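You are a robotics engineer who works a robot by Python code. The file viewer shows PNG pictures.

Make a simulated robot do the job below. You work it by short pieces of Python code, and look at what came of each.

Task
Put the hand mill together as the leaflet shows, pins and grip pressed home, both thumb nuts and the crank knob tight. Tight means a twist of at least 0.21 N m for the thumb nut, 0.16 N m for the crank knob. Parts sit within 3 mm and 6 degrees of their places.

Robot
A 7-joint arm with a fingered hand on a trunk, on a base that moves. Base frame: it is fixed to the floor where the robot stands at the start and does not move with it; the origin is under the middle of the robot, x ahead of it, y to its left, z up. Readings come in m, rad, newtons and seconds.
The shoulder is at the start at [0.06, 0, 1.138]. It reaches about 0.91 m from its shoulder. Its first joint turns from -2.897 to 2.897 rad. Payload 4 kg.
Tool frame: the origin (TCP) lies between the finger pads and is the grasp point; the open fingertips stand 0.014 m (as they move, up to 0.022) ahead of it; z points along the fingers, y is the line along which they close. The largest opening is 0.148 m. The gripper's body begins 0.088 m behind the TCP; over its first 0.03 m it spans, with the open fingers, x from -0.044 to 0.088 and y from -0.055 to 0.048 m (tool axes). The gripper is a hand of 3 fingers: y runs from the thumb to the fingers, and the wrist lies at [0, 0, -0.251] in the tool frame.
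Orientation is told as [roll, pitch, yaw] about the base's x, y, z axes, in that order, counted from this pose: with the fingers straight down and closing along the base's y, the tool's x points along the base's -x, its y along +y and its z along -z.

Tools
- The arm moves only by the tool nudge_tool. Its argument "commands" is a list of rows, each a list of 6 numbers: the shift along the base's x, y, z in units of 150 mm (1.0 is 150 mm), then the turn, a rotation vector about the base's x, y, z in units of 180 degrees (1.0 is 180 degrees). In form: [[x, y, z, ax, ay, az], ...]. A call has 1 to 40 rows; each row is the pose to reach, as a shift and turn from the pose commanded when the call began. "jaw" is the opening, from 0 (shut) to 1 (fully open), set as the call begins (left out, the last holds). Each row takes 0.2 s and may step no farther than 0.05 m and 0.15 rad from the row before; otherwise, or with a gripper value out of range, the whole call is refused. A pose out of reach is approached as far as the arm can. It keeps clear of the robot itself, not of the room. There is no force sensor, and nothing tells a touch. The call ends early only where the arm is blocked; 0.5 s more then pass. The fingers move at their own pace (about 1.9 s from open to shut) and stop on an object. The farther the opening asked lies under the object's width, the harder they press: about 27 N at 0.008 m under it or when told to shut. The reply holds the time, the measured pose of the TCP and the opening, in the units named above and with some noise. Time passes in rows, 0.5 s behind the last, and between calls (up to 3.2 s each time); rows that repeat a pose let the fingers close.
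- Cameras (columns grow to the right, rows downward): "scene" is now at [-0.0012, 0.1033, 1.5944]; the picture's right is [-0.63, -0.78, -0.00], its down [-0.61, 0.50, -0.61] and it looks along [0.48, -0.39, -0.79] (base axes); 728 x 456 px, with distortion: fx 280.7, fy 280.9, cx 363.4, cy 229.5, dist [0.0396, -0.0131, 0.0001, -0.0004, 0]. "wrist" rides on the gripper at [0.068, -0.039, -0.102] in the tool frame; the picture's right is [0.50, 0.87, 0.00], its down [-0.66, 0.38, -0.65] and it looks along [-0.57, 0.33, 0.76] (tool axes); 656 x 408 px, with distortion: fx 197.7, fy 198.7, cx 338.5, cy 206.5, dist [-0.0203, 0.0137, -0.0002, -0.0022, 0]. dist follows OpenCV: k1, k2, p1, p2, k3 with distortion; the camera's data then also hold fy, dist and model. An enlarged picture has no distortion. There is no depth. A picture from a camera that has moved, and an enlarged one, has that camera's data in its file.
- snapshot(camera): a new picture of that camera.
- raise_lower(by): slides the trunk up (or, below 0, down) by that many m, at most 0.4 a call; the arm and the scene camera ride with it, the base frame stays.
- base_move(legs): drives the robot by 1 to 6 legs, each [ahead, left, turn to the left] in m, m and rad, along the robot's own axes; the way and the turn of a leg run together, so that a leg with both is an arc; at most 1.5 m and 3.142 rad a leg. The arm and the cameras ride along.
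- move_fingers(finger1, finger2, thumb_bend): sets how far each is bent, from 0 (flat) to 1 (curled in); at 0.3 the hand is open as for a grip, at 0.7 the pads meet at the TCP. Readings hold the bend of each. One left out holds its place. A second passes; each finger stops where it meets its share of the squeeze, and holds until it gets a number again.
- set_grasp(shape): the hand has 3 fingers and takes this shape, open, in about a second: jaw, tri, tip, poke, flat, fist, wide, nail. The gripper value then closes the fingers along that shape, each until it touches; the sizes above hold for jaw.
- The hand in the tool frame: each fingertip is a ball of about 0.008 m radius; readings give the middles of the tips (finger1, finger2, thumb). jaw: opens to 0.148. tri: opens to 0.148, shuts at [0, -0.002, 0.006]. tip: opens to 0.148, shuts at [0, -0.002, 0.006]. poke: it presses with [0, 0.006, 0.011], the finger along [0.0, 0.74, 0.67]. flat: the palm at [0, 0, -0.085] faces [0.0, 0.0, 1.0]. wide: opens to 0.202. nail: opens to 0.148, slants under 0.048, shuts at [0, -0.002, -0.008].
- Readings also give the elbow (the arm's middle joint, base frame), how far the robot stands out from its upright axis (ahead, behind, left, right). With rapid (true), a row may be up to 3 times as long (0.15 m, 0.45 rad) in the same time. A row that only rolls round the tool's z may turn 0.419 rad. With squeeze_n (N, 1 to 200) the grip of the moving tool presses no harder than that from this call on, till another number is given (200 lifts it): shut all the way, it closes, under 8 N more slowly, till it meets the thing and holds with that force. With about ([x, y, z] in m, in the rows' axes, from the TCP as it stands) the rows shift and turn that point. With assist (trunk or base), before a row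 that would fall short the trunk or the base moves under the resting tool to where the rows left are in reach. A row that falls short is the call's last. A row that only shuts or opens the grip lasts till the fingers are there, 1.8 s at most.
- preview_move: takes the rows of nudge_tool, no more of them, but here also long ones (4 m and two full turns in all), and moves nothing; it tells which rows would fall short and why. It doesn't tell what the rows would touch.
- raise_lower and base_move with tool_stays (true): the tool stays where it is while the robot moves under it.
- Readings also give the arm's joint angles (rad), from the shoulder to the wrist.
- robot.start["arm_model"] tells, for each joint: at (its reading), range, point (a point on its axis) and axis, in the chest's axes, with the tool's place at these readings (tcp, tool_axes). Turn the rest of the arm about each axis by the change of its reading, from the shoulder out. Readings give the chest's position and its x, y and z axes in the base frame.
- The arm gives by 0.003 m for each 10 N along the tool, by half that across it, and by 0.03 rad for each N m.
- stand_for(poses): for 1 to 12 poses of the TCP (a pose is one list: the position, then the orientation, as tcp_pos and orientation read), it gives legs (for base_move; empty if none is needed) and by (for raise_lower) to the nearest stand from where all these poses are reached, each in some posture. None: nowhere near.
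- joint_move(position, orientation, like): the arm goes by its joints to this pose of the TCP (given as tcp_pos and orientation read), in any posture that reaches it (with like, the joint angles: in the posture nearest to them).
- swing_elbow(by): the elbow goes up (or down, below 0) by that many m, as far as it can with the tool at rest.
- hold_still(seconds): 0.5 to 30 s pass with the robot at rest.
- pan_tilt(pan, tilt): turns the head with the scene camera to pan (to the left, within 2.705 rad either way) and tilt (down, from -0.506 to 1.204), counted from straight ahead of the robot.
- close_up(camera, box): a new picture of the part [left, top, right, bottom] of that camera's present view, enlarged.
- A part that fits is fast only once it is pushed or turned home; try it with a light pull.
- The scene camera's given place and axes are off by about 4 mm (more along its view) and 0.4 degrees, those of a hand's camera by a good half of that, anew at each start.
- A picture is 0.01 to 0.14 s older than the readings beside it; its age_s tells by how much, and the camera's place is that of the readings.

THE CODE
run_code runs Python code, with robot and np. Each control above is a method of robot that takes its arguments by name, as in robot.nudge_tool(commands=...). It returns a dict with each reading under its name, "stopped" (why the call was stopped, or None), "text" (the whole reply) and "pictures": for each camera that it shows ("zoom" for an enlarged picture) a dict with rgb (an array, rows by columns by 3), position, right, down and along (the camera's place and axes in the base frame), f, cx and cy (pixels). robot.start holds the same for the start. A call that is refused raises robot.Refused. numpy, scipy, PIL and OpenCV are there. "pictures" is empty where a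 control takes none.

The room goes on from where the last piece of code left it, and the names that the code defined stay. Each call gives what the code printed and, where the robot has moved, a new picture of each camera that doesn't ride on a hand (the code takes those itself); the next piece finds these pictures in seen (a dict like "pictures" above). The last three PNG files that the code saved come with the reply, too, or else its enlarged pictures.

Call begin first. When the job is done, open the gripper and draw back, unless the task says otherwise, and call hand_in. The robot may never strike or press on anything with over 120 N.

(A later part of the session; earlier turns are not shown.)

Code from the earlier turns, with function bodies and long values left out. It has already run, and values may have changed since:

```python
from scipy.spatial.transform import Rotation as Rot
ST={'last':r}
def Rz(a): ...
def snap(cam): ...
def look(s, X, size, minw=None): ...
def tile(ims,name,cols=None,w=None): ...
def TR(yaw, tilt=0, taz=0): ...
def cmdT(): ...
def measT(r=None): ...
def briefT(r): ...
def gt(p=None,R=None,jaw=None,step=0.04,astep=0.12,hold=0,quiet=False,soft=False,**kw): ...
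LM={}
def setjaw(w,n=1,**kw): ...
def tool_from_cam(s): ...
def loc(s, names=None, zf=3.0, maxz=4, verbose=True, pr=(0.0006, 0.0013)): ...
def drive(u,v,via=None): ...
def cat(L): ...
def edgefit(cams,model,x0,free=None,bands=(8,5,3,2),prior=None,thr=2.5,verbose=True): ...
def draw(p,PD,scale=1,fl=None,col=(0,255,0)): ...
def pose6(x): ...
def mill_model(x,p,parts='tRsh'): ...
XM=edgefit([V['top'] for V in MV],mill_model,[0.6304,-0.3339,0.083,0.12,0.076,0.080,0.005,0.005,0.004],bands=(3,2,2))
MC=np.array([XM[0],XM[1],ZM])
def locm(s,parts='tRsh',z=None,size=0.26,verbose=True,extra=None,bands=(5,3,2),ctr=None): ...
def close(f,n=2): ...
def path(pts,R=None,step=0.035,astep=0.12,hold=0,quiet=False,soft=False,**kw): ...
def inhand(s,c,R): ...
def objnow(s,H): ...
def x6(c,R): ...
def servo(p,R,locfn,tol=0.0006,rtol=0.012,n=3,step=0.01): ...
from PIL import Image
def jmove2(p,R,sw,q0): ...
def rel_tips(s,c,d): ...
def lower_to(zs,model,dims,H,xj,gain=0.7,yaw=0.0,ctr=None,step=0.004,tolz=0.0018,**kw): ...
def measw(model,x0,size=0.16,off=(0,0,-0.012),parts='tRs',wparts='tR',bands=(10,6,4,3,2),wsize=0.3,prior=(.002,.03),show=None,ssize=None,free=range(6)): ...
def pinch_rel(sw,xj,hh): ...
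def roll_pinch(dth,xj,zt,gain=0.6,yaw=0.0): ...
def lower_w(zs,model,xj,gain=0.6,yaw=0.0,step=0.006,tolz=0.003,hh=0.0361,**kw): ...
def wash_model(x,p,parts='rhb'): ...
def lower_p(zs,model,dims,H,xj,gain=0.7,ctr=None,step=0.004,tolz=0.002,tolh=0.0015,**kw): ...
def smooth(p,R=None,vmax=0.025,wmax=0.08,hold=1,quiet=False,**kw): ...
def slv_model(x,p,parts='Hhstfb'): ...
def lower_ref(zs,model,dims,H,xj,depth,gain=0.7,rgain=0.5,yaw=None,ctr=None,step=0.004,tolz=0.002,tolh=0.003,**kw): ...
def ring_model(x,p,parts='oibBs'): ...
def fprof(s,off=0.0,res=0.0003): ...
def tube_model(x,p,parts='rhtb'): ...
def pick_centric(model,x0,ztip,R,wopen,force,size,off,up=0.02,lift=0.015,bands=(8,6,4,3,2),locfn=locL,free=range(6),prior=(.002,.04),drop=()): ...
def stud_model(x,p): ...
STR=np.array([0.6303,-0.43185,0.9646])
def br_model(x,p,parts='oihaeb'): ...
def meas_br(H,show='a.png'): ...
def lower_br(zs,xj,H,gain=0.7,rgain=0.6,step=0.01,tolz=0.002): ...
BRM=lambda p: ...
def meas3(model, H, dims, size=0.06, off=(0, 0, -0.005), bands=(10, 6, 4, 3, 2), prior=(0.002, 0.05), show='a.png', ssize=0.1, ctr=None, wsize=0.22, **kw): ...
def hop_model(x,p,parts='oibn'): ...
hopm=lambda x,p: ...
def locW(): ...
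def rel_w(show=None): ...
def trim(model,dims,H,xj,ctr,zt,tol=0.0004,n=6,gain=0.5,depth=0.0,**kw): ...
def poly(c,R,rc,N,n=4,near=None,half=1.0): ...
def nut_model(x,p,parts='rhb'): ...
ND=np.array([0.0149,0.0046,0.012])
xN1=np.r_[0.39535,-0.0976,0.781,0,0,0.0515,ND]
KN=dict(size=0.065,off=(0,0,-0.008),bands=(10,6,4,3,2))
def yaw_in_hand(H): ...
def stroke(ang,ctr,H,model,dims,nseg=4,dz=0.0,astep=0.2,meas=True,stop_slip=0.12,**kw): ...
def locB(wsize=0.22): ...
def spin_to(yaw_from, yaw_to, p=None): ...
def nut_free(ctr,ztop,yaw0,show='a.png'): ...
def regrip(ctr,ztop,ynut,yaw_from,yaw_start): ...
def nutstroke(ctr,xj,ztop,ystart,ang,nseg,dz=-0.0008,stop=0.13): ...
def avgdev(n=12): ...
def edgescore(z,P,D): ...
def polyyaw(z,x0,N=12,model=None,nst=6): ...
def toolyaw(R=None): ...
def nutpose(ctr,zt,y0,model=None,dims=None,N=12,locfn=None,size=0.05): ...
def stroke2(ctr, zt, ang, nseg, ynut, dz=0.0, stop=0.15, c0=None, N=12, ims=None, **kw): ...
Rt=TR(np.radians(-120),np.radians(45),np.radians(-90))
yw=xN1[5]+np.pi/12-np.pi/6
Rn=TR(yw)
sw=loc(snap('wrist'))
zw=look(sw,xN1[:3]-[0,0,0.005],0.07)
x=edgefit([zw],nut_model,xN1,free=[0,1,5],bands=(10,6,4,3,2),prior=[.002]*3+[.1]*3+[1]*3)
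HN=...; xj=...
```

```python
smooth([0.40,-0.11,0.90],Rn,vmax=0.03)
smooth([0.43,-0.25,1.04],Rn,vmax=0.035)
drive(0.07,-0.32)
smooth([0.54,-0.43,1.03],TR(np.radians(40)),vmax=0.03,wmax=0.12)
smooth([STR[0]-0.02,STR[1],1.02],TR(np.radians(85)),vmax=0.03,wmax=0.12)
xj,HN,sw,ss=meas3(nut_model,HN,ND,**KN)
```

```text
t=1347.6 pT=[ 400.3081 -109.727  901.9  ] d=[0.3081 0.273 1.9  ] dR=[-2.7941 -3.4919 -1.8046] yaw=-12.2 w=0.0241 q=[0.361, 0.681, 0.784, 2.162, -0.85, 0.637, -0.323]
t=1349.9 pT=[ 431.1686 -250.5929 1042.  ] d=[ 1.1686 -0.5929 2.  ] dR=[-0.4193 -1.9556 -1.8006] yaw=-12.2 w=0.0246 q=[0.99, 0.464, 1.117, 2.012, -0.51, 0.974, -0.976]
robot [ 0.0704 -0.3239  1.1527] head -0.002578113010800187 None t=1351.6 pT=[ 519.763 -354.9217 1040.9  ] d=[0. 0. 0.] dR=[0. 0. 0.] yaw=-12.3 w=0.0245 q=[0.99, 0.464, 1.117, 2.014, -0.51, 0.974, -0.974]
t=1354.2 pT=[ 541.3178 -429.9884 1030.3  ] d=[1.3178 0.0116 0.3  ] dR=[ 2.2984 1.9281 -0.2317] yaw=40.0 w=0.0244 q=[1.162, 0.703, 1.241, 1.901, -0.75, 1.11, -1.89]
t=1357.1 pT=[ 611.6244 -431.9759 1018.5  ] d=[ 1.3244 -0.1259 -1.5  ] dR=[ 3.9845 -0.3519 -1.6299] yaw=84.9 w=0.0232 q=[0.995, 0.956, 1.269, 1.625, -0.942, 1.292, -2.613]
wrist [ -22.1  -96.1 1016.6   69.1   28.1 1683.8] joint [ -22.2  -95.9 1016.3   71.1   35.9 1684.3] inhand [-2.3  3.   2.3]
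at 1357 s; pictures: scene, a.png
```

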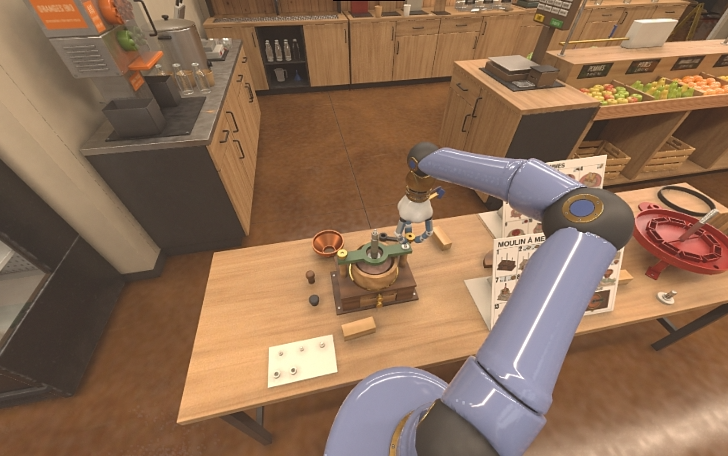

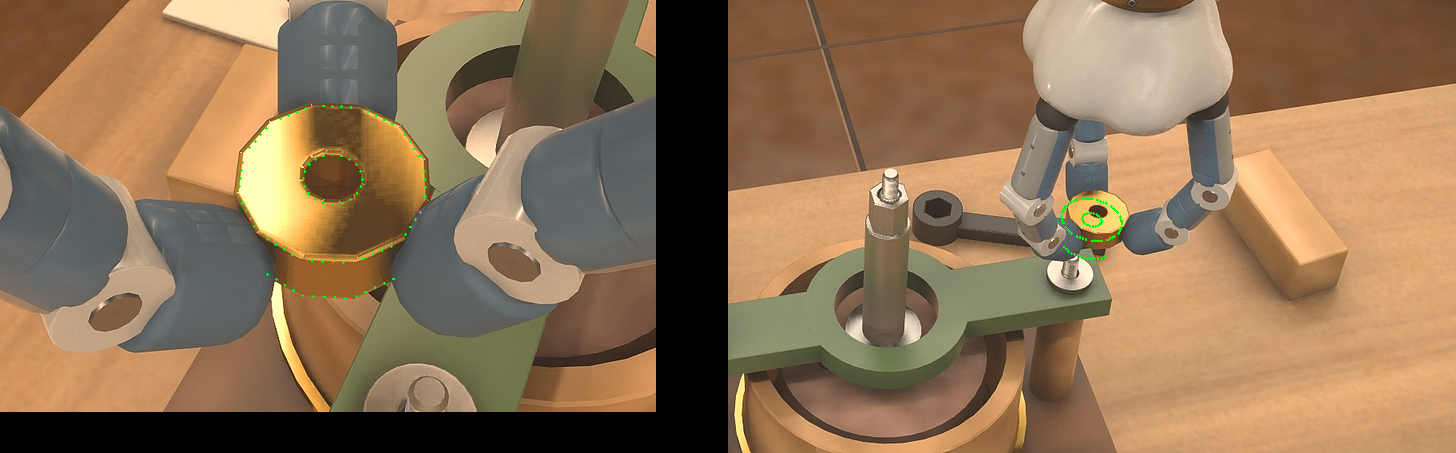

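```python
def refm(p): return cat([mill_model(XM,p,'t'),BRM(p)])
s0=snap('scene'); s1=locm(s0,parts='t',size=0.28,bands=(6,3,2),extra=BRM,ctr=[MC[0],MC[1],0.9])
w0=snap('wrist'); w1=locm(w0,parts='t',size=0.22,extra=BRM,ctr=[MC[0],MC[1],0.92])
tile([draw(s1['z'],refm(s1['z'])),draw(w1['z'],refm(w1['z']))],'b.png')
print(tool_from_cam(w0)[0],tool_from_cam(w1)[0],measT()[0])
```

```text
fit [-0.19 -0.12  0.45  0.7  -0.13 -0.41] inl [0.76]
fit [-0.19 -0.75 -0.17 -0.74  0.75  0.15] inl [0.38]
[ 0.6114 -0.4316  1.0192] [ 0.6112 -0.4325  1.0189] [ 0.6116 -0.432   1.0185]
at 1357 s; pictures: b.png
```

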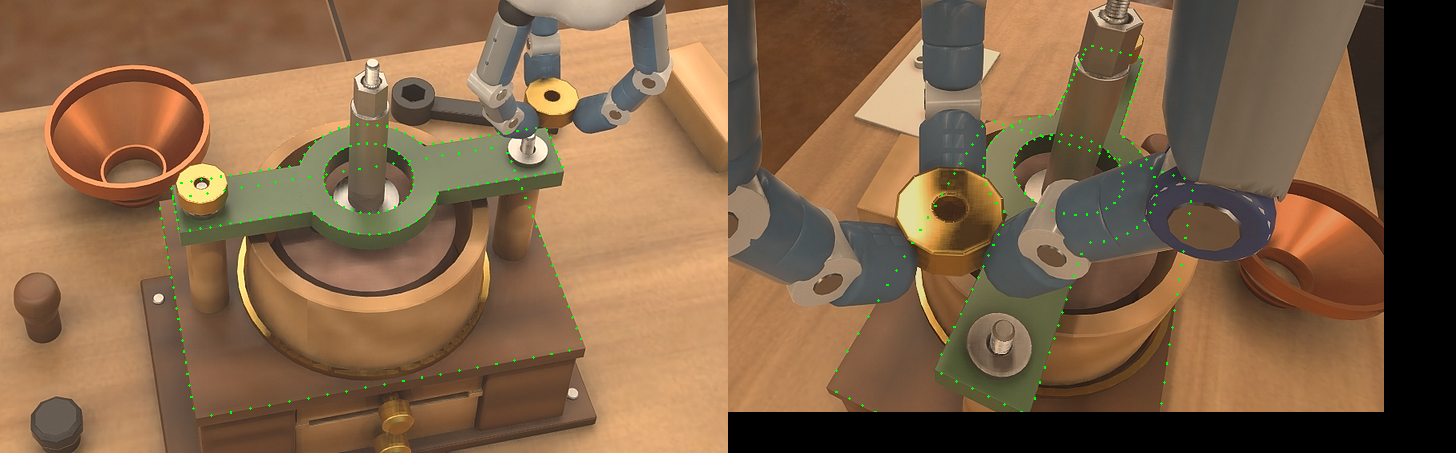

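```python
def meas4(model,H,dims,size=0.06,off=(0,0,-0.005),bands=(10,6,4,3,2),prior=(.002,.05),show='a.png',ssize=0.1,ctr=None,wsize=0.22,ref=None,**kw):
    # both cameras from the start
    ref=ref or BRM
    cz=np.array([MC[0],MC[1],0.92]) if ctr is None else np.array(ctr)
    sw=locm(snap('wrist'),parts='t',size=wsize,verbose=False,extra=ref,ctr=cz)
    ss=locm(snap('scene'),parts='t',size=0.28,bands=(6,3,2),verbose=False,extra=ref,ctr=[MC[0],MC[1],0.9])
    c,R=objnow(sw,H); zw=look(sw,c+np.array(off),size); zs=look(ss,c+np.array(off),ssize or size)
    pr=[prior[0]]*3+[prior[1]]*3+[1]*len(dims)
    xj=edgefit([zw,zs],model,np.r_[x6(c,R),dims],free=range(6),bands=bands,prior=pr,verbose=False)
    Hn=inhand(sw,*pose6(xj)); o=np.r_[MC[0],MC[1],0,0,0,0]
    print('joint',((xj[:6]-o)*1000).round(1),'inhand',(Hn[0]*1000).round(1))
    if show: tile([draw(zw,model(xj,zw)),draw(zs,model(xj,zs))],show)
    return xj,Hn,sw,ss
meas2=meas4
HN=(np.array([-0.0005,0.002,-0.0008]),HN[1])
for k in range(2): xj,HN,sw,ss=meas4(nut_model,HN,ND,**KN)
```

```text
joint [ -21.1  -98.6 1020.5   18.1   48.9 1714.1] inhand [ 0.1  1.8 -1.5]
joint [ -21.1  -98.6 1020.4   14.6   48.1 1716.5] inhand [ 0.1  1.8 -1.5]
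at 1357 s; pictures: a.png
```

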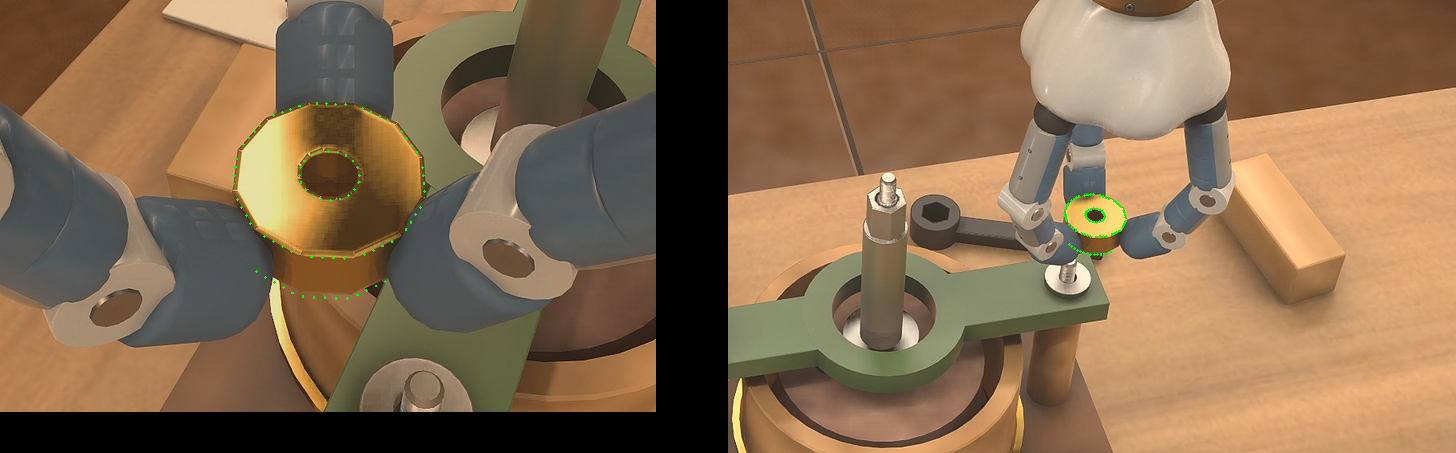

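```python
pc,Rc=cmdT(); smooth(pc+[STR[0]-xj[0],STR[1]-xj[1],1.0-xj[2]],Rc,vmax=0.01)
xj,HN,sw,ss=meas4(nut_model,HN,ND,**KN)
xj,HN=lower_p([0.992,0.986,0.983],nut_model,ND,HN,xj,ctr=STR,**KN)
xj,HN=trim(nut_model,ND,HN,xj,STR,0.983,**KN)
```

```text
t=1358.8 pT=[ 632.8566 -430.5334 998.3  ] d=[ 1.6678 0.7331 -1.2596] dR=[ 3.9845 -0.3519 -1.6299] yaw=84.9 w=0.0237 q=[0.923, 1.011, 1.216, 1.55, -0.972, 1.283, -2.621]
joint [  -0.3  -97.4  999.7   -4.2   29.3 1691.3] inhand [ 0.4  1.8 -2.1]
joint [  -0.3  -97.5  992.7   14.3   40.2 1702.7] inhand [-0.1  2.1 -1.5]
   want 992.0 d [ 1.3  1.4 -0. ] off [-0.2  0.5]
joint [  -1.3  -98.4  985.7   14.5   37.2 1709.7] inhand [ 0.1  2.1 -1.6]
   want 986.0 d [0.3 0.2 0.1] off [-1.2 -0.4]
joint [  -0.1  -98.7  982.9    8.2   37.7 1695.2] inhand [ 0.2  1.9 -1.9]
   want 983.0 d [0.6 0.1 0.1] off [ 0.1 -0.6]
joint [  -0.1  -98.8  983.    -1.7   35.2 1699.2] inhand [ 0.3  1.9 -1.8]
joint [  -0.   -98.7  983.     2.2   38.5 1681.3] inhand [ 0.2  1.9 -1.8]
joint [  -0.7  -97.6  983.4    8.7   37.7 1687.6] inhand [ 0.   2.1 -1.6]
joint [  -0.7  -97.5  983.1   12.    37.7 1703.7] inhand [ 0.1  2.2 -1.7]
joint [  -0.   -97.9  982.9   17.3   39.5 1696.8] inhand [-0.1  2.2 -1.4]
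trimmed [0.14 0.14] z 0.9828812163236634
at 1366 s; pictures: scene, a.png
```

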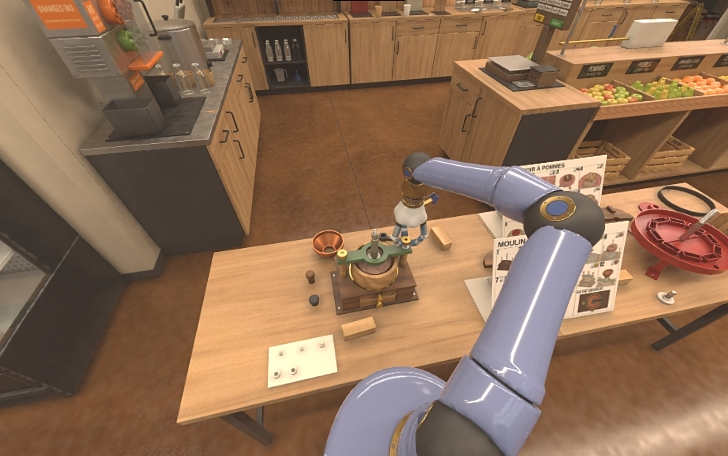

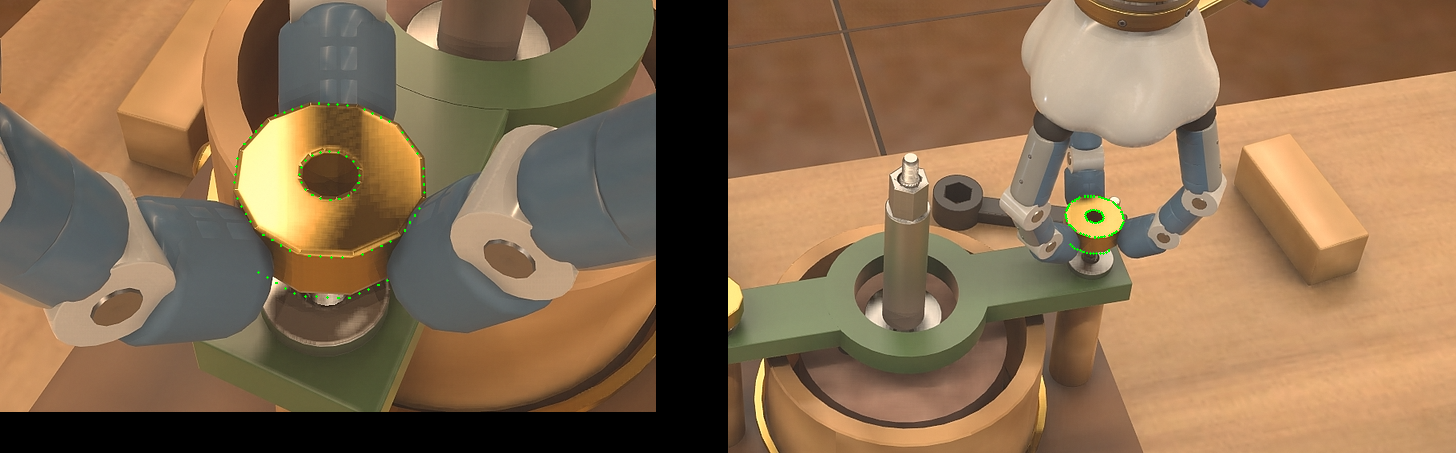

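```python
xj,HN=lower_p([0.981,0.979,0.977,0.975,0.973,0.9715,0.970],nut_model,ND,HN,xj,ctr=STR,gain=0.3,tolz=0.0012,**KN)
```

```text
joint [   0.3  -97.9  980.3   21.8    8.8 1683.5] inhand [-0.7  2.1 -0.6]
   want 981.0 d [0.6 0.1 0.6] off [0.5 0.2]
joint [  -0.2  -97.5  979.8   10.5   38.  1700.1] inhand [ 0.1  2.2 -1.7]
   want 979.0 d [ 0.1 -0.9 -0.6] off [0.  0.5]
joint [  -0.1  -98.   977.2    2.1   31.7 1686.2] inhand [ 0.2  2.  -1.9]
   want 977.0 d [ 1.  -0.5  1.1] off [0.1 0. ]
joint [  -0.1  -98.3  975.    11.1   32.8 1706.6] inhand [-0.1  2.3 -1.4]
   want 975.0 d [ 1.5 -0.8  1.4] off [ 0.1 -0.3]
joint [   0.1  -98.1  973.8   -5.5   27.1 1696.4] inhand [ 0.2  2.2 -1.8]
   want 973.0 d [-0.  -0.   1.2] off [ 0.2 -0.1]
joint [   0.4  -98.5  972.1   -3.   -10.4 1698.1] inhand [ 0.3  2.2 -1.7]
   want 971.5 d [ 2.7 -0.6  1.4] off [ 0.5 -0.4]
joint [   0.4  -98.5  972.1   -3.1  -10.7 1692.3] inhand [ 0.3  2.1 -2.1]
   want 970.0 d [ 2.7 -0.8  3.2] off [ 0.6 -0.4]
STOP
at 1373 s; pictures: scene, a.png
```

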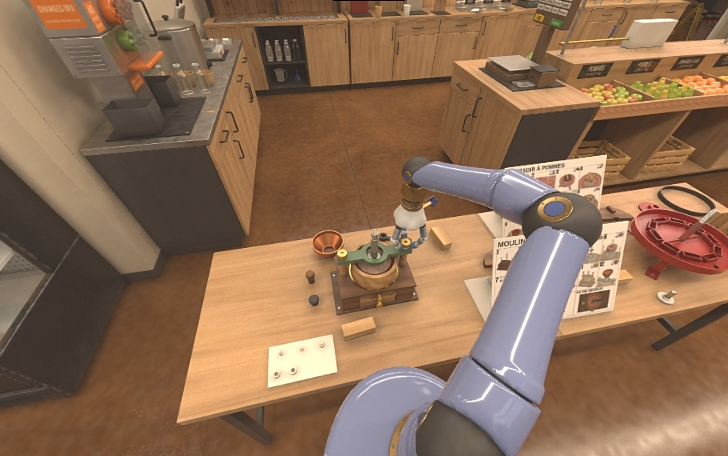

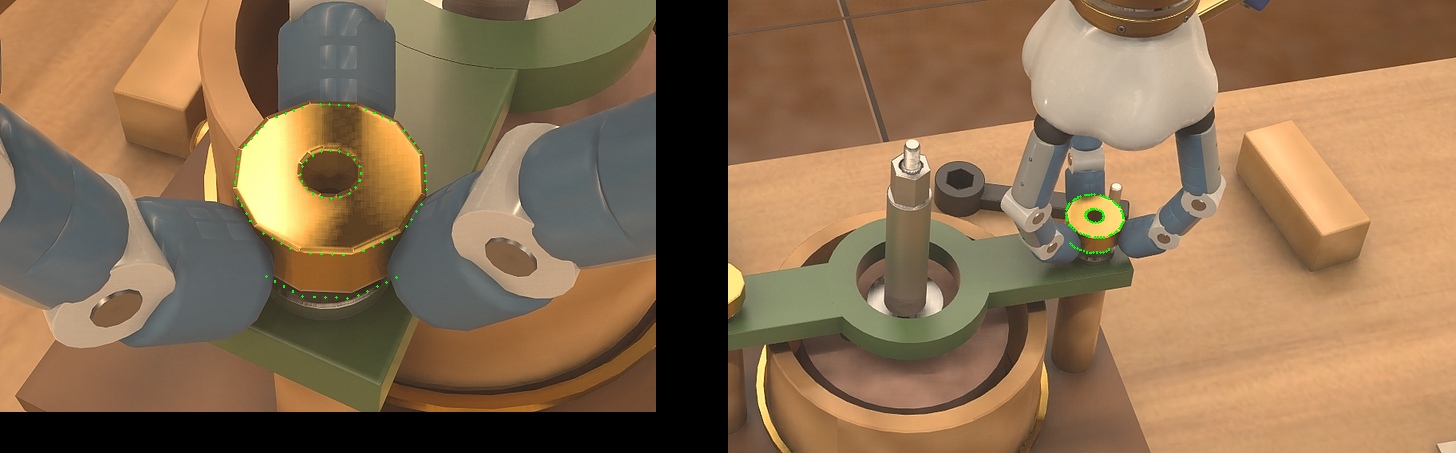

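```python
pc,Rc=cmdT(); gt(pc+[0.0015,-0.0004,0.0008],Rc,hold=1)
pc,Rc=cmdT(); c0=pc+Rc@HN[0]
ST['yawnow']=toolyaw()
xj,HN=stroke(np.radians(-160),c0,HN,nut_model,ND,nseg=8,dz=-0.0004,stop_slip=0.2,**KN)
ST['yawnow']=toolyaw(); print(np.degrees(ST['yawnow']))
```

```text
t=1373.6 pT=[ 635.2237 -432.2442 971.  ] d=[ 1.6331 -0.6133 2.3433] dR=[ 4.9811 -0.4349 0.3701] yaw=85.0 w=0.0241 q=[0.908, 1.045, 1.173, 1.562, -1.004, 1.232, -2.609]
turn -20 d [-1.1 -0.3  2.6] dRz 3.4 q7 -2.285 w 0.0242 joint [   0.5  -98.5  971.8    0.3    6.4 1373.4] inhand [-0.5  2.5 -1.6]
    slip -0.025
turn -40 d [-0.7 -0.2  2.6] dRz 1.5 q7 -1.969 w 0.0248 joint [   0.3  -98.4  972.1    6.2   11.1 1021.1] inhand [-0.1  2.1 -2.1]
    slip -0.026
turn -60 d [-0.4 -0.   2.7] dRz -2.4 q7 -1.641 w 0.0246 joint [  1.3 -97.8 971.5   6.7  20.4 648.7] inhand [-0.9  2.5 -1.7]
    slip -0.001
turn -80 d [-1.5 -0.2  3.4] dRz 2.6 q7 -1.337 w 0.0243 joint [  1.3 -98.  970.9  54.5  20.3 330.5] inhand [-1.   3.1 -0.8]
    slip -0.03
turn -100 d [-1.2  0.3  2.2] dRz 2.7 q7 -1.018 w 0.0243 joint [  2.  -97.8 969.8  10.7 -11.7 -41.9] inhand [-1.5  3.1  0.1]
    slip -0.006
turn -120 d [-0.4  1.1  1.6] dRz -0.2 q7 -0.707 w 0.0245 joint [   2.1  -99.1  969.8   19.    -9.3 -407.2] inhand [-1.8  2.7  0.1]
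    slip 0.007
turn -140 d [-0.   1.1  1.7] dRz 1.8 q7 -0.391 w 0.0245 joint [   1.9  -99.2  969.8    5.7  -11.6 -747.9] inhand [-1.6  2.7 -0.1]
    slip -0.0
turn -160 d [-0.3  0.7  1.5] dRz 0.9 q7 -0.089 w 0.025 joint [    1.5   -99.6   970.    -14.3    -1.1 -1105.9] inhand [-1.4  2.6 -0.6]
    slip 0.009
-74.99999999999997
at 1384 s; pictures: scene, a.png
```

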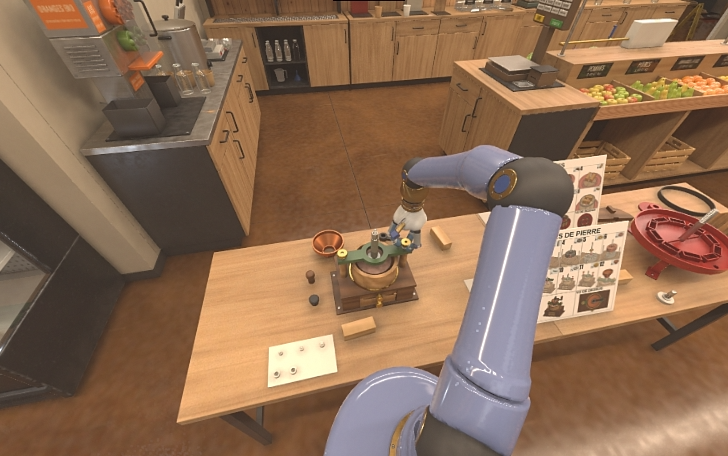

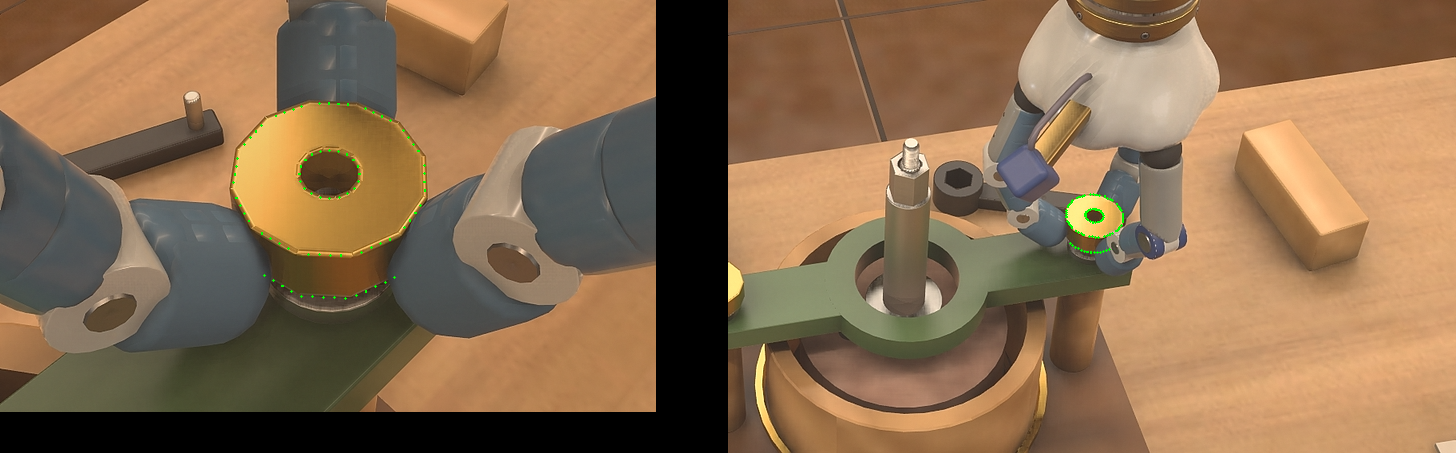

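```python
pc,Rc=cmdT(); gt(pc+[0,0,0.004],Rc,step=0.002,hold=1); xj,HN,sw,ss=meas4(nut_model,HN,ND,**KN)
gt(pc+[0,0,0.001],Rc,step=0.002,hold=1)
```

```text
t=1385.1 pT=[ 630.4842 -432.0505 970.8  ] d=[ 0.8794 0.514 -1.4567] dR=[-2.0046 3.603  1.8949] yaw=-74.9 w=0.0245 q=[0.656, 0.768, 0.661, 1.58, -0.536, 0.988, -0.094]
joint [    1.4   -99.6   970.4   -20.2     1.2 -1105.5] inhand [-1.3  2.7  0.4]
t=1386.2 pT=[ 629.4938 -431.5036 970.  ] d=[-0.1111 1.0609 0.7433] dR=[-3.6762 2.1178 1.8924] yaw=-74.9 w=0.0245 q=[0.653, 0.768, 0.658, 1.58, -0.539, 0.986, -0.091]
at 1386 s; pictures: scene, a.png
```

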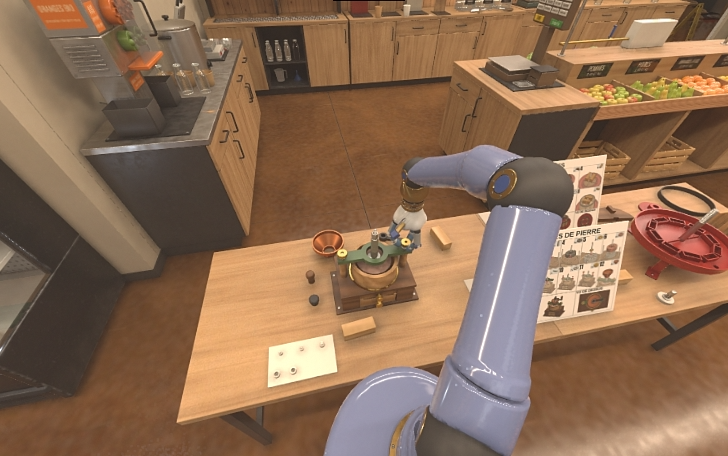

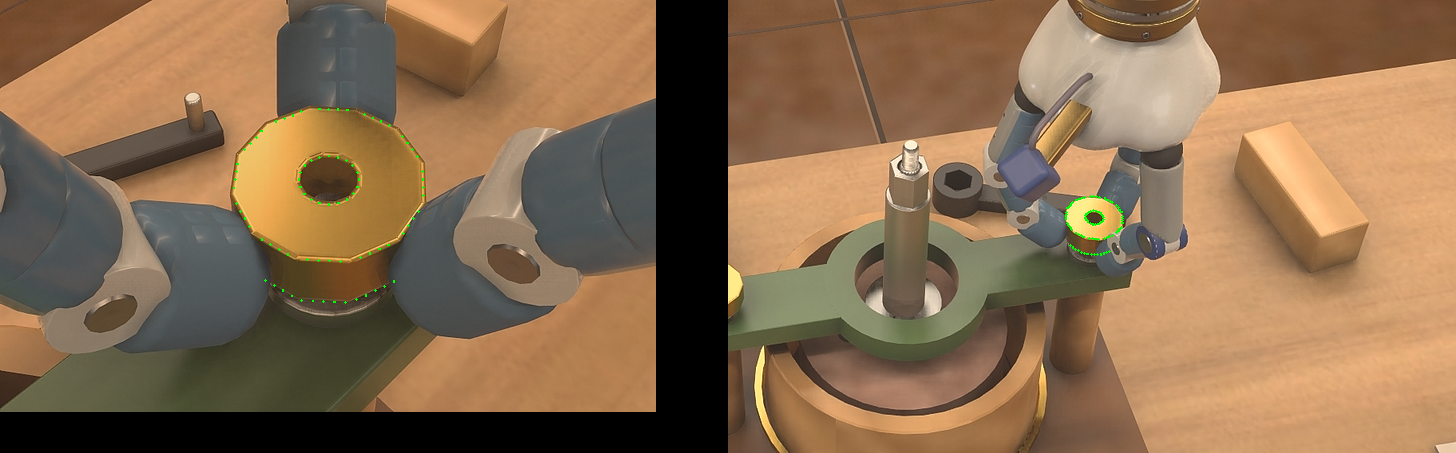

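```python
def regrip2(ctr,zt,ynut,ystart,N=12,wopen=0.046,hoff=(0,0.0015,0),ztcp=None,locfn=None,**kw):
    w=2*np.pi/N; locfn=locfn or locB
    setjaw(wopen,n=4)
    y=ystart-((ystart-(ynut+w/2))%w)      # thumb (azimuth yaw+270) on a flat for N=12
    if N!=12: y=ystart-((ystart+1.5*np.pi-(ynut+w/2))%w)
    p=np.array([ctr[0],ctr[1],zt if ztcp is None else ztcp])-TR(y)@np.array(hoff)
    spin_to(ST['yawnow'],y,p); ST['yawnow']=y
    servo(p,TR(y),locfn,n=3)
    return y
def cycle(ctr,zt,ynut,ystart,yend,seg=np.radians(20),pitch=0.00125,stop=0.2,hoff=(0,0.0015,0),**kw):
    y=regrip2(ctr,zt,ynut,ystart,hoff=hoff,**kw)
    kk={k:v for k,v in kw.items() if k in('model','dims','N','locfn','size')}
    x,sw,zw,sc=nutpose(ctr,zt,ynut,**kk); print('free part',(x[:3]*1000).round(1),'dyaw',round(np.degrees(x[5]-ynut),1))
    close(200,n=3); pc,Rc=cmdT(); c0=pc+Rc@np.array(hoff)
    w=2*np.pi/kw.get('N',12); x,sw,zw,sc=nutpose(ctr,zt,ynut,**kk); ynut=ynut+((x[5]-ynut+w/2)%w-w/2)
    ang=yend-y; n=int(np.ceil(abs(ang)/seg))
    yn,x=stroke2(ctr,zt,ang,n,ynut,dz=pitch*ang/(2*np.pi),stop=stop,c0=c0,**kk)
    return yn,x
yN=xj[5]; yN0=1.6923; zt=0.9705
for k in range(2):
    yN,x=cycle(STR,zt,yN,np.radians(98),np.radians(-82)); zt-=0.0006
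    print('TOTAL',np.degrees(yN-yN0))
```

```text
servo err [ 0.51  0.12 -0.62] [-0.3  3.  -0.6]
 servo err [ 0.44 -1.6   1.15] [-2.   1.3 -2.5]
 servo err [-0.19 -0.19 -0.69] [-1.3  1.5 -1.8]
free part [ 630.2 -430.2  968.5] dyaw -0.5
closed w 0.0234 [[ 17.2   9.4   5.6]
 [-16.5   9.5   6.3]
 [  0.4 -19.1   5.3]]
hand -19 part -14.1 (step -14.1) lag 5.1 | dRz 0.4 d [ 0.6 -0.  -0.6] q7 -2.07 w 0.0235 z 969.4 sc 5.7
hand -38 part -34.7 (step -20.6) lag 3.7 | dRz -0.4 d [ 0.3 -1.  -0.9] q7 -1.77 w 0.0242 z 970.8 sc 5.8
hand -58 part -54.2 (step -19.5) lag 3.4 | dRz -6.1 d [-0.2  0.6 -0. ] q7 -1.45 w 0.0241 z 969.6 sc 6.0
hand -77 part -68.3 (step -14.1) lag 8.5 | dRz -2.9 d [-0.2  0.6 -0.1] q7 -1.157 w 0.024 z 974.9 sc 3.5
hand -96 part -92.4 (step -24.1) lag 3.6 | dRz -1.6 d [0.3 0.7 0.9] q7 -0.864 w 0.0242 z 970.0 sc 7.0
hand -115 part -112.5 (step -20.1) lag 2.8 | dRz -4.4 d [ 0.3  0.6 -0. ] q7 -0.557 w 0.0243 z 970.5 sc 7.1
hand -134 part -131.1 (step -18.6) lag 3.4 | dRz -0.2 d [0.4 0.4 0.3] q7 -0.276 w 0.0241 z 970.7 sc 7.2
hand -154 part -149.0 (step -17.9) lag 4.6 | dRz 2.1 d [ 1.1  1.1 -0.2] q7 0.028 w 0.024 z 970.8 sc 7.0
TOTAL -309.3644520703207
 servo err [-0.63  0.62 -0.28] [ 2.   3.  -1.3]
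 servo err [ 0.41  0.22 -0.08] [ 2.4  2.1 -2.2]
free part [ 630.1 -430.3  968. ] dyaw -0.1
closed w 0.024 [[ 17.1   9.8   5.7]
 [-17.9   9.4   5.5]
 [  0.3 -18.1   4.5]]
hand -19 part -14.5 (step -14.5) lag 4.8 | dRz 2.1 d [ 0.2 -0.1  0.5] q7 -2.089 w 0.024 z 970.3 sc 5.7
hand -39 part -34.2 (step -19.7) lag 4.4 | dRz -3.6 d [ 0.5 -0.3  0.3] q7 -1.78 w 0.0237 z 970.2 sc 5.6
hand -58 part -53.6 (step -19.4) lag 4.4 | dRz 2.7 d [1.1 0.6 0.6] q7 -1.478 w 0.0237 z 970.4 sc 6.5
hand -77 part -67.6 (step -14.0) lag 9.7 | dRz 2.0 d [ 0.6 -0.7 -0.3] q7 -1.166 w 0.0237 z 971.0 sc 5.4
hand -97 part -93.1 (step -25.5) lag 3.5 | dRz -4.8 d [ 0.7 -0.8 -0.4] q7 -0.866 w 0.0237 z 968.4 sc 7.0
hand -116 part -112.0 (step -18.9) lag 3.9 | dRz -4.5 d [ 1.3  0.2 -0. ] q7 -0.559 w 0.0237 z 968.6 sc 7.8
hand -135 part -130.4 (step -18.4) lag 4.9 | dRz 1.8 d [ 1.  -0.1 -0. ] q7 -0.271 w 0.0237 z 969.8 sc 6.7
hand -155 part -150.6 (step -20.2) lag 4.0 | dRz -1.9 d [ 0.2 -1.  -0.4] q7 0.021 w 0.0238 z 970.6 sc 6.6
TOTAL -459.4221522093776
at 1419 s; pictures: scene, a.png
```

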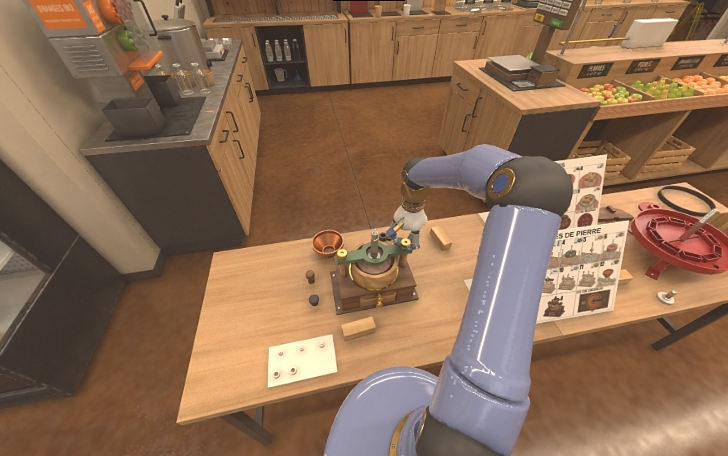

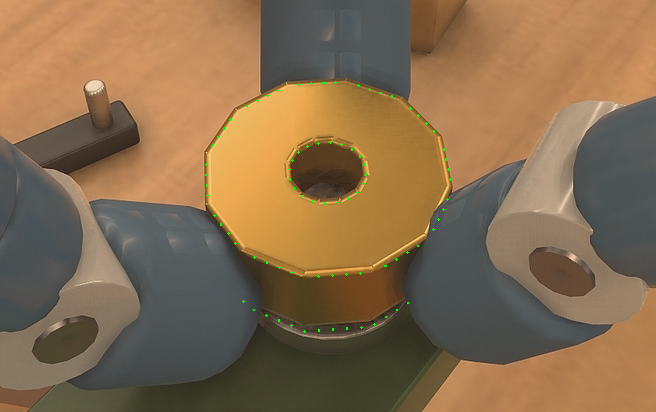

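```python
def stroke2(ctr,zt,ang,nseg,ynut,dz=0.0,stop=0.15,c0=None,N=12,**kw):
    p0,R0_=cmdT(); c0=p0*[1,1,0] if c0 is None else np.r_[c0[:2],0]; w=2*np.pi/N; y00=ynut; x=None; rows=[]; ST['why']=None
    for k in range(1,nseg+1):
        a0,a1=ang*(k-1)/nseg,ang*k/nseg; n=int(np.ceil(abs(a1-a0)/0.145))
        pts=[(c0+Rz(a)@(p0-c0)+[0,0,dz*a/ang],Rz(a)@R0_) for a in np.linspace(a0,a1,n+1)[1:]]
        r=path(pts,astep=0.149,hold=1,quiet=True); ST['yawnow']+=a1-a0
        pm,Rm=measT(); dev=Rot.from_matrix(Rm@cmdT()[1].T).as_rotvec()
        mid=ynut+(a1-a0)*0.65
        x,sw,zw,sc=nutpose(ctr,zt,mid,N=N,**kw); yn=mid+((x[5]-mid+w/2)%w-w/2)
        sl=(yn-y00)-a1; d=(pm-cmdT()[0])*1000
        rows.append((np.degrees(a1),np.degrees(sl),dev[2]*1000,np.hypot(*d[:2]),d[2],x[2]*1000,r['joint angles'][6]))
        ynut=yn
        if sl>stop: ST['why']='slip'; break
        if dev[2]>ST.get('dlim',0.009): ST['why']='twist'; break
    for nm,col in zip(['hand','lag','dRz','dxy','dz','z','q7'],np.array(rows).T): print(f'  {nm:4s}',' '.join(f'{v:7.1f}' for v in col))
    tile([draw(zw,(kw.get('model') or nut_model)(x,zw))],'a.png')
    return ynut,x
ST['dlim']=0.009
for k in range(5):
    yN,x=cycle(STR,zt,yN,np.radians(100),np.radians(-82),stop=0.3); zt-=0.0005
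    print('TOTAL',np.degrees(yN-yN0),ST['why'])
    if ST['why']: break
```

```text
servo err [-0.5  -1.63  1.31] [-1.   3.2 -2.5]
 servo err [-0.01 -0.24 -0.57] [-0.1  3.3 -3.7]
 servo err [-0.05 -0.23 -0.67] [-0.   3.4 -3.7]
free part [ 630.8 -431.9  969.9] dyaw -0.2
closed w 0.0237 [[ 17.1  11.2   4.6]
 [-15.9   9.4   4.5]
 [  0.2 -19.    6.1]]
  hand   -19.3   -38.6   -58.0   -77.3   -96.6  -115.9  -135.2  -154.5
  lag      2.8     2.7     1.5     3.4     1.6     1.3     1.5     1.7
  dRz      1.0     2.2    -3.7    -3.5     2.6     0.8    -0.1    -0.9
  dxy      1.6     1.9     2.2     3.0     3.1     3.2     3.0     2.9
  dz      -0.2    -0.3    -0.3     0.0     0.0     0.1     0.1    -0.6
  z      969.4   969.7   969.6   969.3   968.0   969.9   969.7   970.1
  q7      -2.1    -1.8    -1.5    -1.2    -0.9    -0.6    -0.3     0.0
TOTAL -610.9115773907307 None
 servo err [-0.03  2.    0.41] [ 0.6 -4.6 -2.7]
 servo err [ 0.59  0.96 -1.33] [-1.  -4.  -2.2]
 servo err [ 0.31 -0.58 -0.05] [-0.3 -4.7 -2.8]
free part [ 630.8 -432.2  969.6] dyaw 1.6
closed w 0.0237 [[ 17.4  10.7   6. ]
 [-16.8  10.2   4.6]
 [  0.1 -18.1   6.6]]
  hand   -19.1   -38.3   -57.4   -76.5   -95.7  -114.8  -133.9  -153.1
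  lag      6.8     5.3     3.3     4.5     5.7     5.2     6.8     6.2
  dRz      0.7    -0.4    -3.4     5.5    -2.6     0.3    -0.8     3.1
  dxy      0.2     1.9     0.6     0.6     1.5     1.6     0.7     1.5
  dz       0.7     1.1    -0.6     0.0    -0.0     0.1     0.7    -0.3
  z      969.3   968.3   969.3   969.2   968.8   968.3   969.1   969.4
  q7      -2.1    -1.7    -1.4    -1.2    -0.9    -0.6    -0.3     0.0
TOTAL -758.7505379819927 None
 servo err [-0.4  -0.98 -0.18] [ 0.1  0.9 -3. ]
 servo err [ 0.94  0.89 -1.02] [ 0.5  2.5 -2. ]
 servo err [0.24 0.02 0.11] [-0.2  0.5 -2.1]
free part [ 630.6 -431.7  968.5] dyaw 0.0
closed w 0.0236 [[ 16.6  10.    6.1]
 [-18.6   8.7   5.2]
 [ -0.3 -17.    4.4]]
  hand   -19.4   -38.8   -58.2   -77.6   -97.0  -116.4  -135.8  -155.2
  lag      3.4     5.5     2.9     3.4     4.2     5.1     5.9     5.0
  dRz      1.7    -2.6     3.0    -2.4     5.2    -1.2     1.5     3.1
  dxy      1.4     1.5     0.9     0.8     1.3     1.8     0.8     1.3
  dz      -0.0    -0.1    -0.0    -0.0    -0.1     1.1     0.6    -0.5
  z      968.7   968.2   968.6   968.7   966.5   968.6   969.0   969.3
  q7      -2.1    -1.8    -1.5    -1.2    -0.9    -0.6    -0.3     0.0
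TOTAL -908.5012650210826 None
 servo err [-1.04 -0.51  1.12] [ 0.1  3.4 -1.8]
 servo err [-0.62 -0.52  0.73] [-0.1  2.2 -2.6]
 servo err [ 0.58 -0.76 -0.16] [ 1.   5.  -1.7]
free part [ 630.6 -431.3  967.3] dyaw -1.4
closed w 0.025 [[ 18.4   8.3   5.7]
 [-17.1  10.3   5. ]
 [  0.6 -17.8   4.8]]
  hand   -19.4   -38.9   -58.3   -77.7   -97.2  -116.6  -136.0  -155.5
  lag     -1.0    -2.5    -3.6    -4.1    -4.1    -3.2    -3.5    -1.7
  dRz     -3.1     3.1     5.3    -4.6    -2.4    -4.3    -2.1     0.1
  dxy      1.0     1.1     1.3     2.6     0.3     0.6     1.5     2.0
  dz       0.2    -0.0    -0.6     0.0    -0.6    -0.5    -0.8    -1.8
  z      968.3   968.1   968.3   968.2   966.7   967.5   968.7   968.4
  q7      -2.1    -1.8    -1.5    -1.2    -0.9    -0.5    -0.3     0.0
TOTAL -1066.2611795241314 None
 servo err [-0.51  2.37 -1.35] [-0.2  4.4 -0. ]
 servo err [ 0.69 -1.14 -0.84] [-0.8  4.   0.7]
 servo err [-0.1   0.58 -0.68] [ 1.2  3.3 -1. ]
free part [ 630.4 -431.5  966.8] dyaw -0.5
closed w 0.0249 [[ 18.1   9.7   4.8]
 [-15.6  10.7   5.9]
 [  0.1 -17.8   4.9]]
  hand   -19.7   -39.5   -59.2   -79.0   -98.7  -118.5  -138.2  -158.0  -177.7
  lag     -2.1    -3.8    -4.3    -4.2    -4.7    -4.5    -3.8    -4.5    -4.1
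  dRz      1.2     2.8     2.4     1.0    -2.4    -0.7    -2.1     1.5     5.1
  dxy      0.5     1.4     0.5     0.8     0.0     0.1     1.4     0.5     0.4
  dz       0.6     0.1     0.8     0.8    -0.2    -0.1    -0.0     0.4     0.3
  z      967.3   968.1   966.9   967.4   967.3   968.0   967.2   967.1   967.8
  q7      -2.4    -2.1    -1.8    -1.5    -1.2    -0.9    -0.6    -0.3     0.1
TOTAL -1248.3172272228649 None
at 1503 s; pictures: scene, a.png
```

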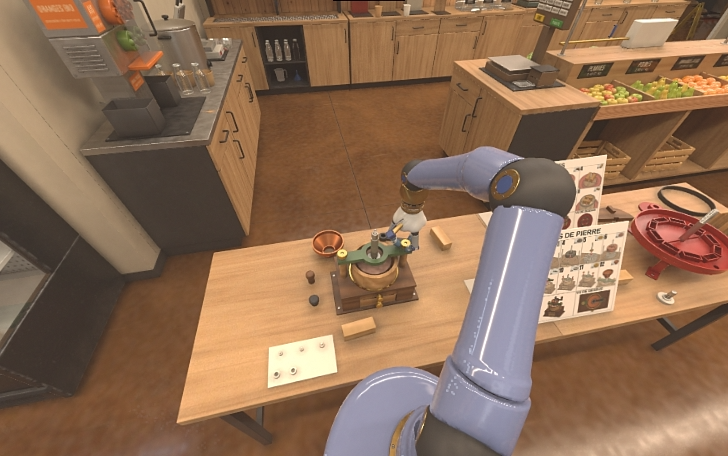

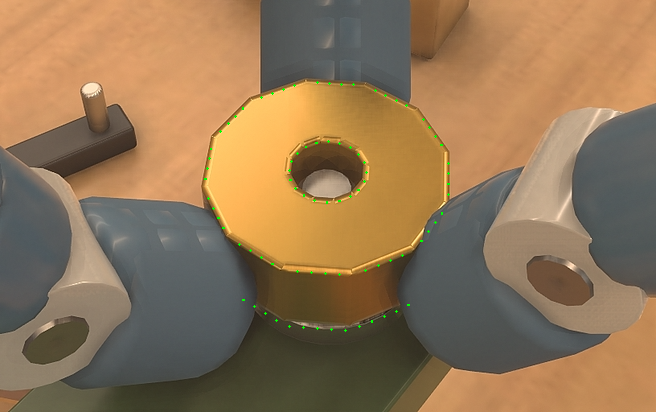

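```python
ST['dlim']=0.012; zt=0.967
for k in range(3):
    yN,x=cycle(STR,zt,yN,np.radians(100),np.radians(-82),seg=np.radians(15),stop=0.4); zt-=0.0005
    print('TOTAL',np.degrees(yN-yN0),ST['why'])
    if ST['why']: break
```

```text
servo err [-0.63 -0.72  0.36] [ 1.4  2.4 -1.4]
 servo err [-0.36  0.48  0.44] [ 0.   1.8 -1.8]
 servo err [ 0.66 -0.3   0.62] [ 0.8  3.8 -1.1]
free part [ 629.4 -430.6  965. ] dyaw -0.7
closed w 0.0239 [[ 18.6   9.    5.8]
 [-17.3   9.8   5. ]
 [ -0.2 -16.8   4.7]]
  hand   -14.6   -29.3   -43.9   -58.5   -73.2   -87.8  -102.5  -117.1  -131.7  -146.4  -161.0  -175.6
  lag      2.3     2.9     0.7    -0.5     1.2    -0.4    -0.3    -0.2     0.0     1.3     1.6     2.9
  dRz      3.0     2.4     1.9     1.4     4.8     5.3     3.7     6.2     1.7     8.1     4.6     4.1
  dxy      0.6     0.7     0.4     1.3     1.4     1.1     1.3     0.6     0.5     1.4     1.2     1.6
  dz      -1.1    -0.3     0.0    -1.0    -1.0    -1.2    -1.0    -0.6    -0.8    -1.2    -1.1    -0.2
  z      966.7   966.9   967.2   966.7   967.2   966.3   966.0   964.5   964.9   965.3   966.5   966.1
  q7      -2.5    -2.3    -2.0    -1.8    -1.6    -1.3    -1.1    -0.9    -0.6    -0.4    -0.2     0.0
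TOTAL -1424.055795566135 None
 servo err [-0.28  1.06 -1.4 ] [ 2.6 -1.2 -1.2]
 servo err [-0.13 -0.52  0.34] [ 0.7 -0.6 -2.4]
 servo err [ 0.11  0.82 -1.09] [ 3.5  0.4 -1.3]
free part [ 629.9 -431.1  965.6] dyaw 0.8
closed w 0.0239 [[ 18.8   9.7   4.3]
 [-16.5  10.1   6.4]
 [  0.  -18.4   4.3]]
  hand   -15.0   -30.0   -45.0   -60.0   -75.0   -90.0
  lag      9.9     9.5    10.1     9.8    11.3    12.7
  dRz      4.8     6.4    10.1     7.8     8.4    13.1
  dxy      0.4     0.7     1.0     1.8     2.0     2.4
  dz       0.7     0.9     0.8    -0.3    -0.2    -0.4
  z      965.1   966.3   967.0   966.3   966.7   966.2
  q7      -2.6    -2.3    -2.1    -1.8    -1.6    -1.4
TOTAL -1501.3585328302147 twist
at 1533 s; pictures: scene, a.png
```

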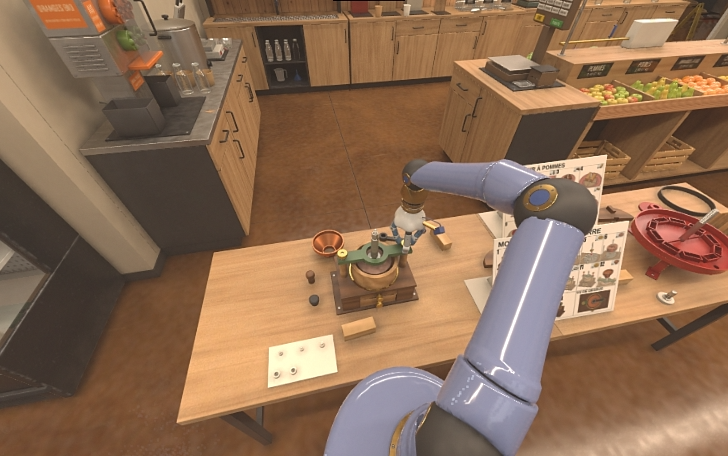

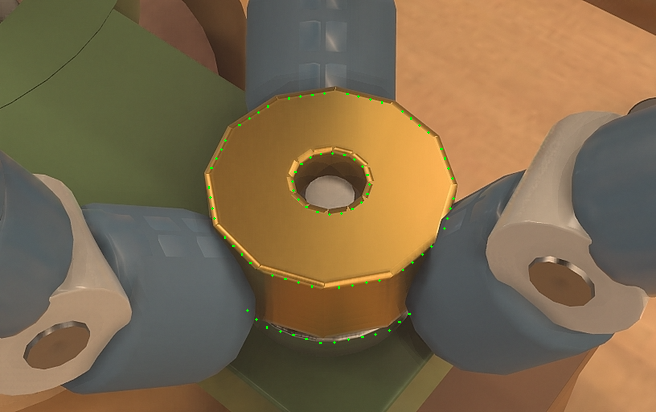

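```python
ST['dlim']=0.016
pc,Rc=cmdT(); c0=pc+Rc@np.array([0,0.0015,0])
yN,x=stroke2(STR,0.9662,np.radians(-20),2,yN,stop=0.3,c0=c0)
a=avgdev(2); setjaw(0.046,n=4); b=avgdev(2); print('spring back',(a-b).round(1),'torque',(a-b)[2]/30)
x,sw,zw,sc=nutpose(STR,0.9662,yN); print(x[:6]*1000,np.degrees(x[5]-yN),np.degrees(yN-yN0)); yNR=x[5]
```

```text
hand   -10.0   -20.0
  lag      2.8     7.7
  dRz      8.6     1.2
  dxy      3.0     5.6
  dz      -0.2     0.0
  z      965.6   966.1
  q7      -1.2    -1.0
avg dR [-0.4  3.1  0.2] sd [0. 0. 0.] q7 -1.036 dp [-1.5 -5.3  0. ] tips [[16.1, 13.4, 4.6], [-9.6, -12.3, -3.8], [0.3, -13.7, 3.5]]
avg dR [-1.8  1.4  4.2] sd [0. 0. 0.] q7 -1.033 dp [ 1.7 -0.  -0.1] tips [[26.4, 16.0, 6.4], [-27.1, 15.4, 5.8], [0.1, -30.6, 5.1]]
spring back [ 1.4  1.8 -4. ] torque -0.13331661334866843
[   632.2503   -431.6203    965.6638      0.          0.     -24715.404 ] 0.6088833102751681 -1513.6588700963273
at 1538 s; pictures: scene, a.png
```

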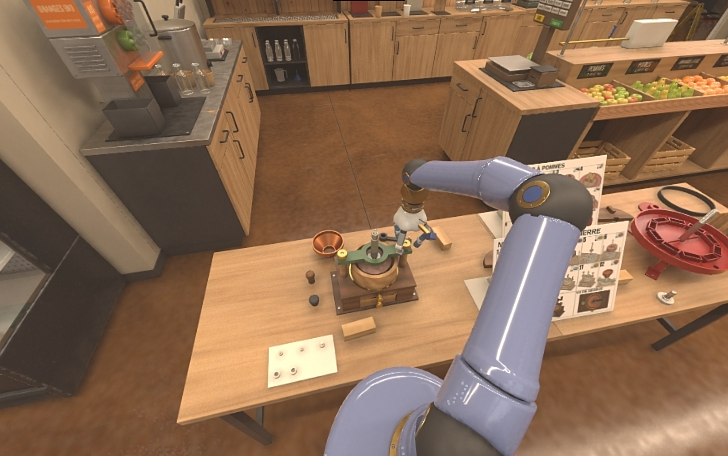

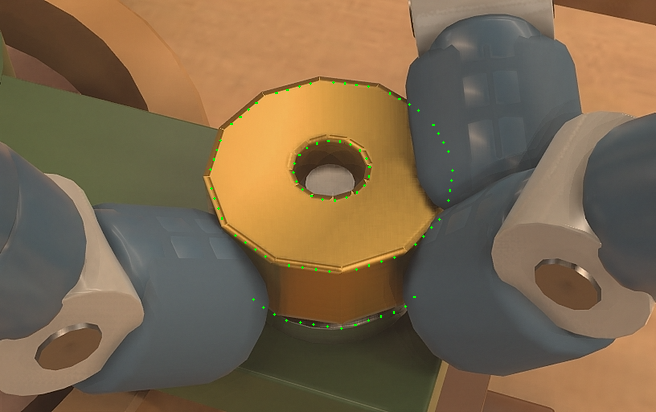

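```python
def torque_test(ctr,zt,ynut,ystart,steps=8,step=np.radians(5),lim=0.011,hoff=(0,0.0015,0),N=12,wopen=0.046,ztcp=None,**kw):
    y=regrip2(ctr,zt,ynut,ystart,hoff=hoff,N=N,wopen=wopen,ztcp=ztcp,locfn=kw.get('locfn'))
    # take up the wrist's play in the turning direction before closing
    pc,Rc=cmdT(); gt(pc,Rz(0.05)@Rc,hold=1,quiet=True); gt(pc,Rc,hold=1,quiet=True)
    b0=avgdev(1); close(200,n=3); b1=avgdev(1); c0=pc+Rc@np.array(hoff)
    ST['dlim']=b0[2]/1000+lim; y0=ynut
    yn,x=stroke2(ctr,zt,-step*steps,steps,ynut,stop=0.45,c0=c0,N=N,**kw)
    a=avgdev(1); setjaw(wopen,n=4); b=avgdev(1); print('spring back',(a-b).round(1),'torque',round((a-b)[2]/30,2),'part turned',np.degrees(yn-y0).round(1),ST['why'])
    return yn,x
yN,x=torque_test(STR,0.966,yN,np.radians(20),steps=10)
```

```text
servo err [ 0.29 -1.23  0.85] [1.3 0.4 2.5]
 servo err [0.22 0.63 0.83] [-0.1  0.   3.1]
 servo err [-0.5   0.03 -0.11] [ 1.8 -0.9  2.8]
avg dR [1.  0.1 3. ] sd [0. 0. 0.] q7 -1.354 dp [ 1.9 -0.2  0.8] tips [[26.4, 16.0, 6.4], [-27.1, 15.4, 5.8], [0.1, -30.6, 5.1]]
closed w 0.0258 [[ 17.    9.6   5.3]
 [-16.6  11.3   5.1]
 [  0.2 -18.    5.2]]
avg dR [1.8 1.3 6. ] sd [0. 0. 0.] q7 -1.358 dp [0.3 0.7 0.1] tips [[17.0, 9.6, 5.3], [-16.6, 11.3, 5.1], [0.1, -16.9, 4.1]]
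  hand    -5.0   -10.0   -15.0   -20.0
  lag      5.5    21.2    18.2    17.5
  dRz      9.3     8.5     9.8    20.1
  dxy      1.1     1.3     2.7     3.3
  dz       0.2     0.0    -0.6    -0.3
  z      966.8   967.4   966.3   965.9
  q7      -1.3    -1.2    -1.1    -1.1
avg dR [-1.   0.2 17.1] sd [0. 0. 0.] q7 -1.056 dp [ 2.7  2.2 -0.3] tips [[16.0, 12.3, 4.9], [-13.0, 11.8, 5.1], [-0.2, -18.0, 4.7]]
avg dR [-1.   0.2  1.1] sd [0. 0. 0.] q7 -1.045 dp [ 1.2 -0.1  0.4] tips [[27.1, 15.7, 5.4], [-27.5, 16.2, 5.8], [0.2, -31.4, 6.2]]
spring back [-0. -0. 16.] torque 0.53 part turned -2.5 twist
at 1551 s; pictures: scene, a.png
```

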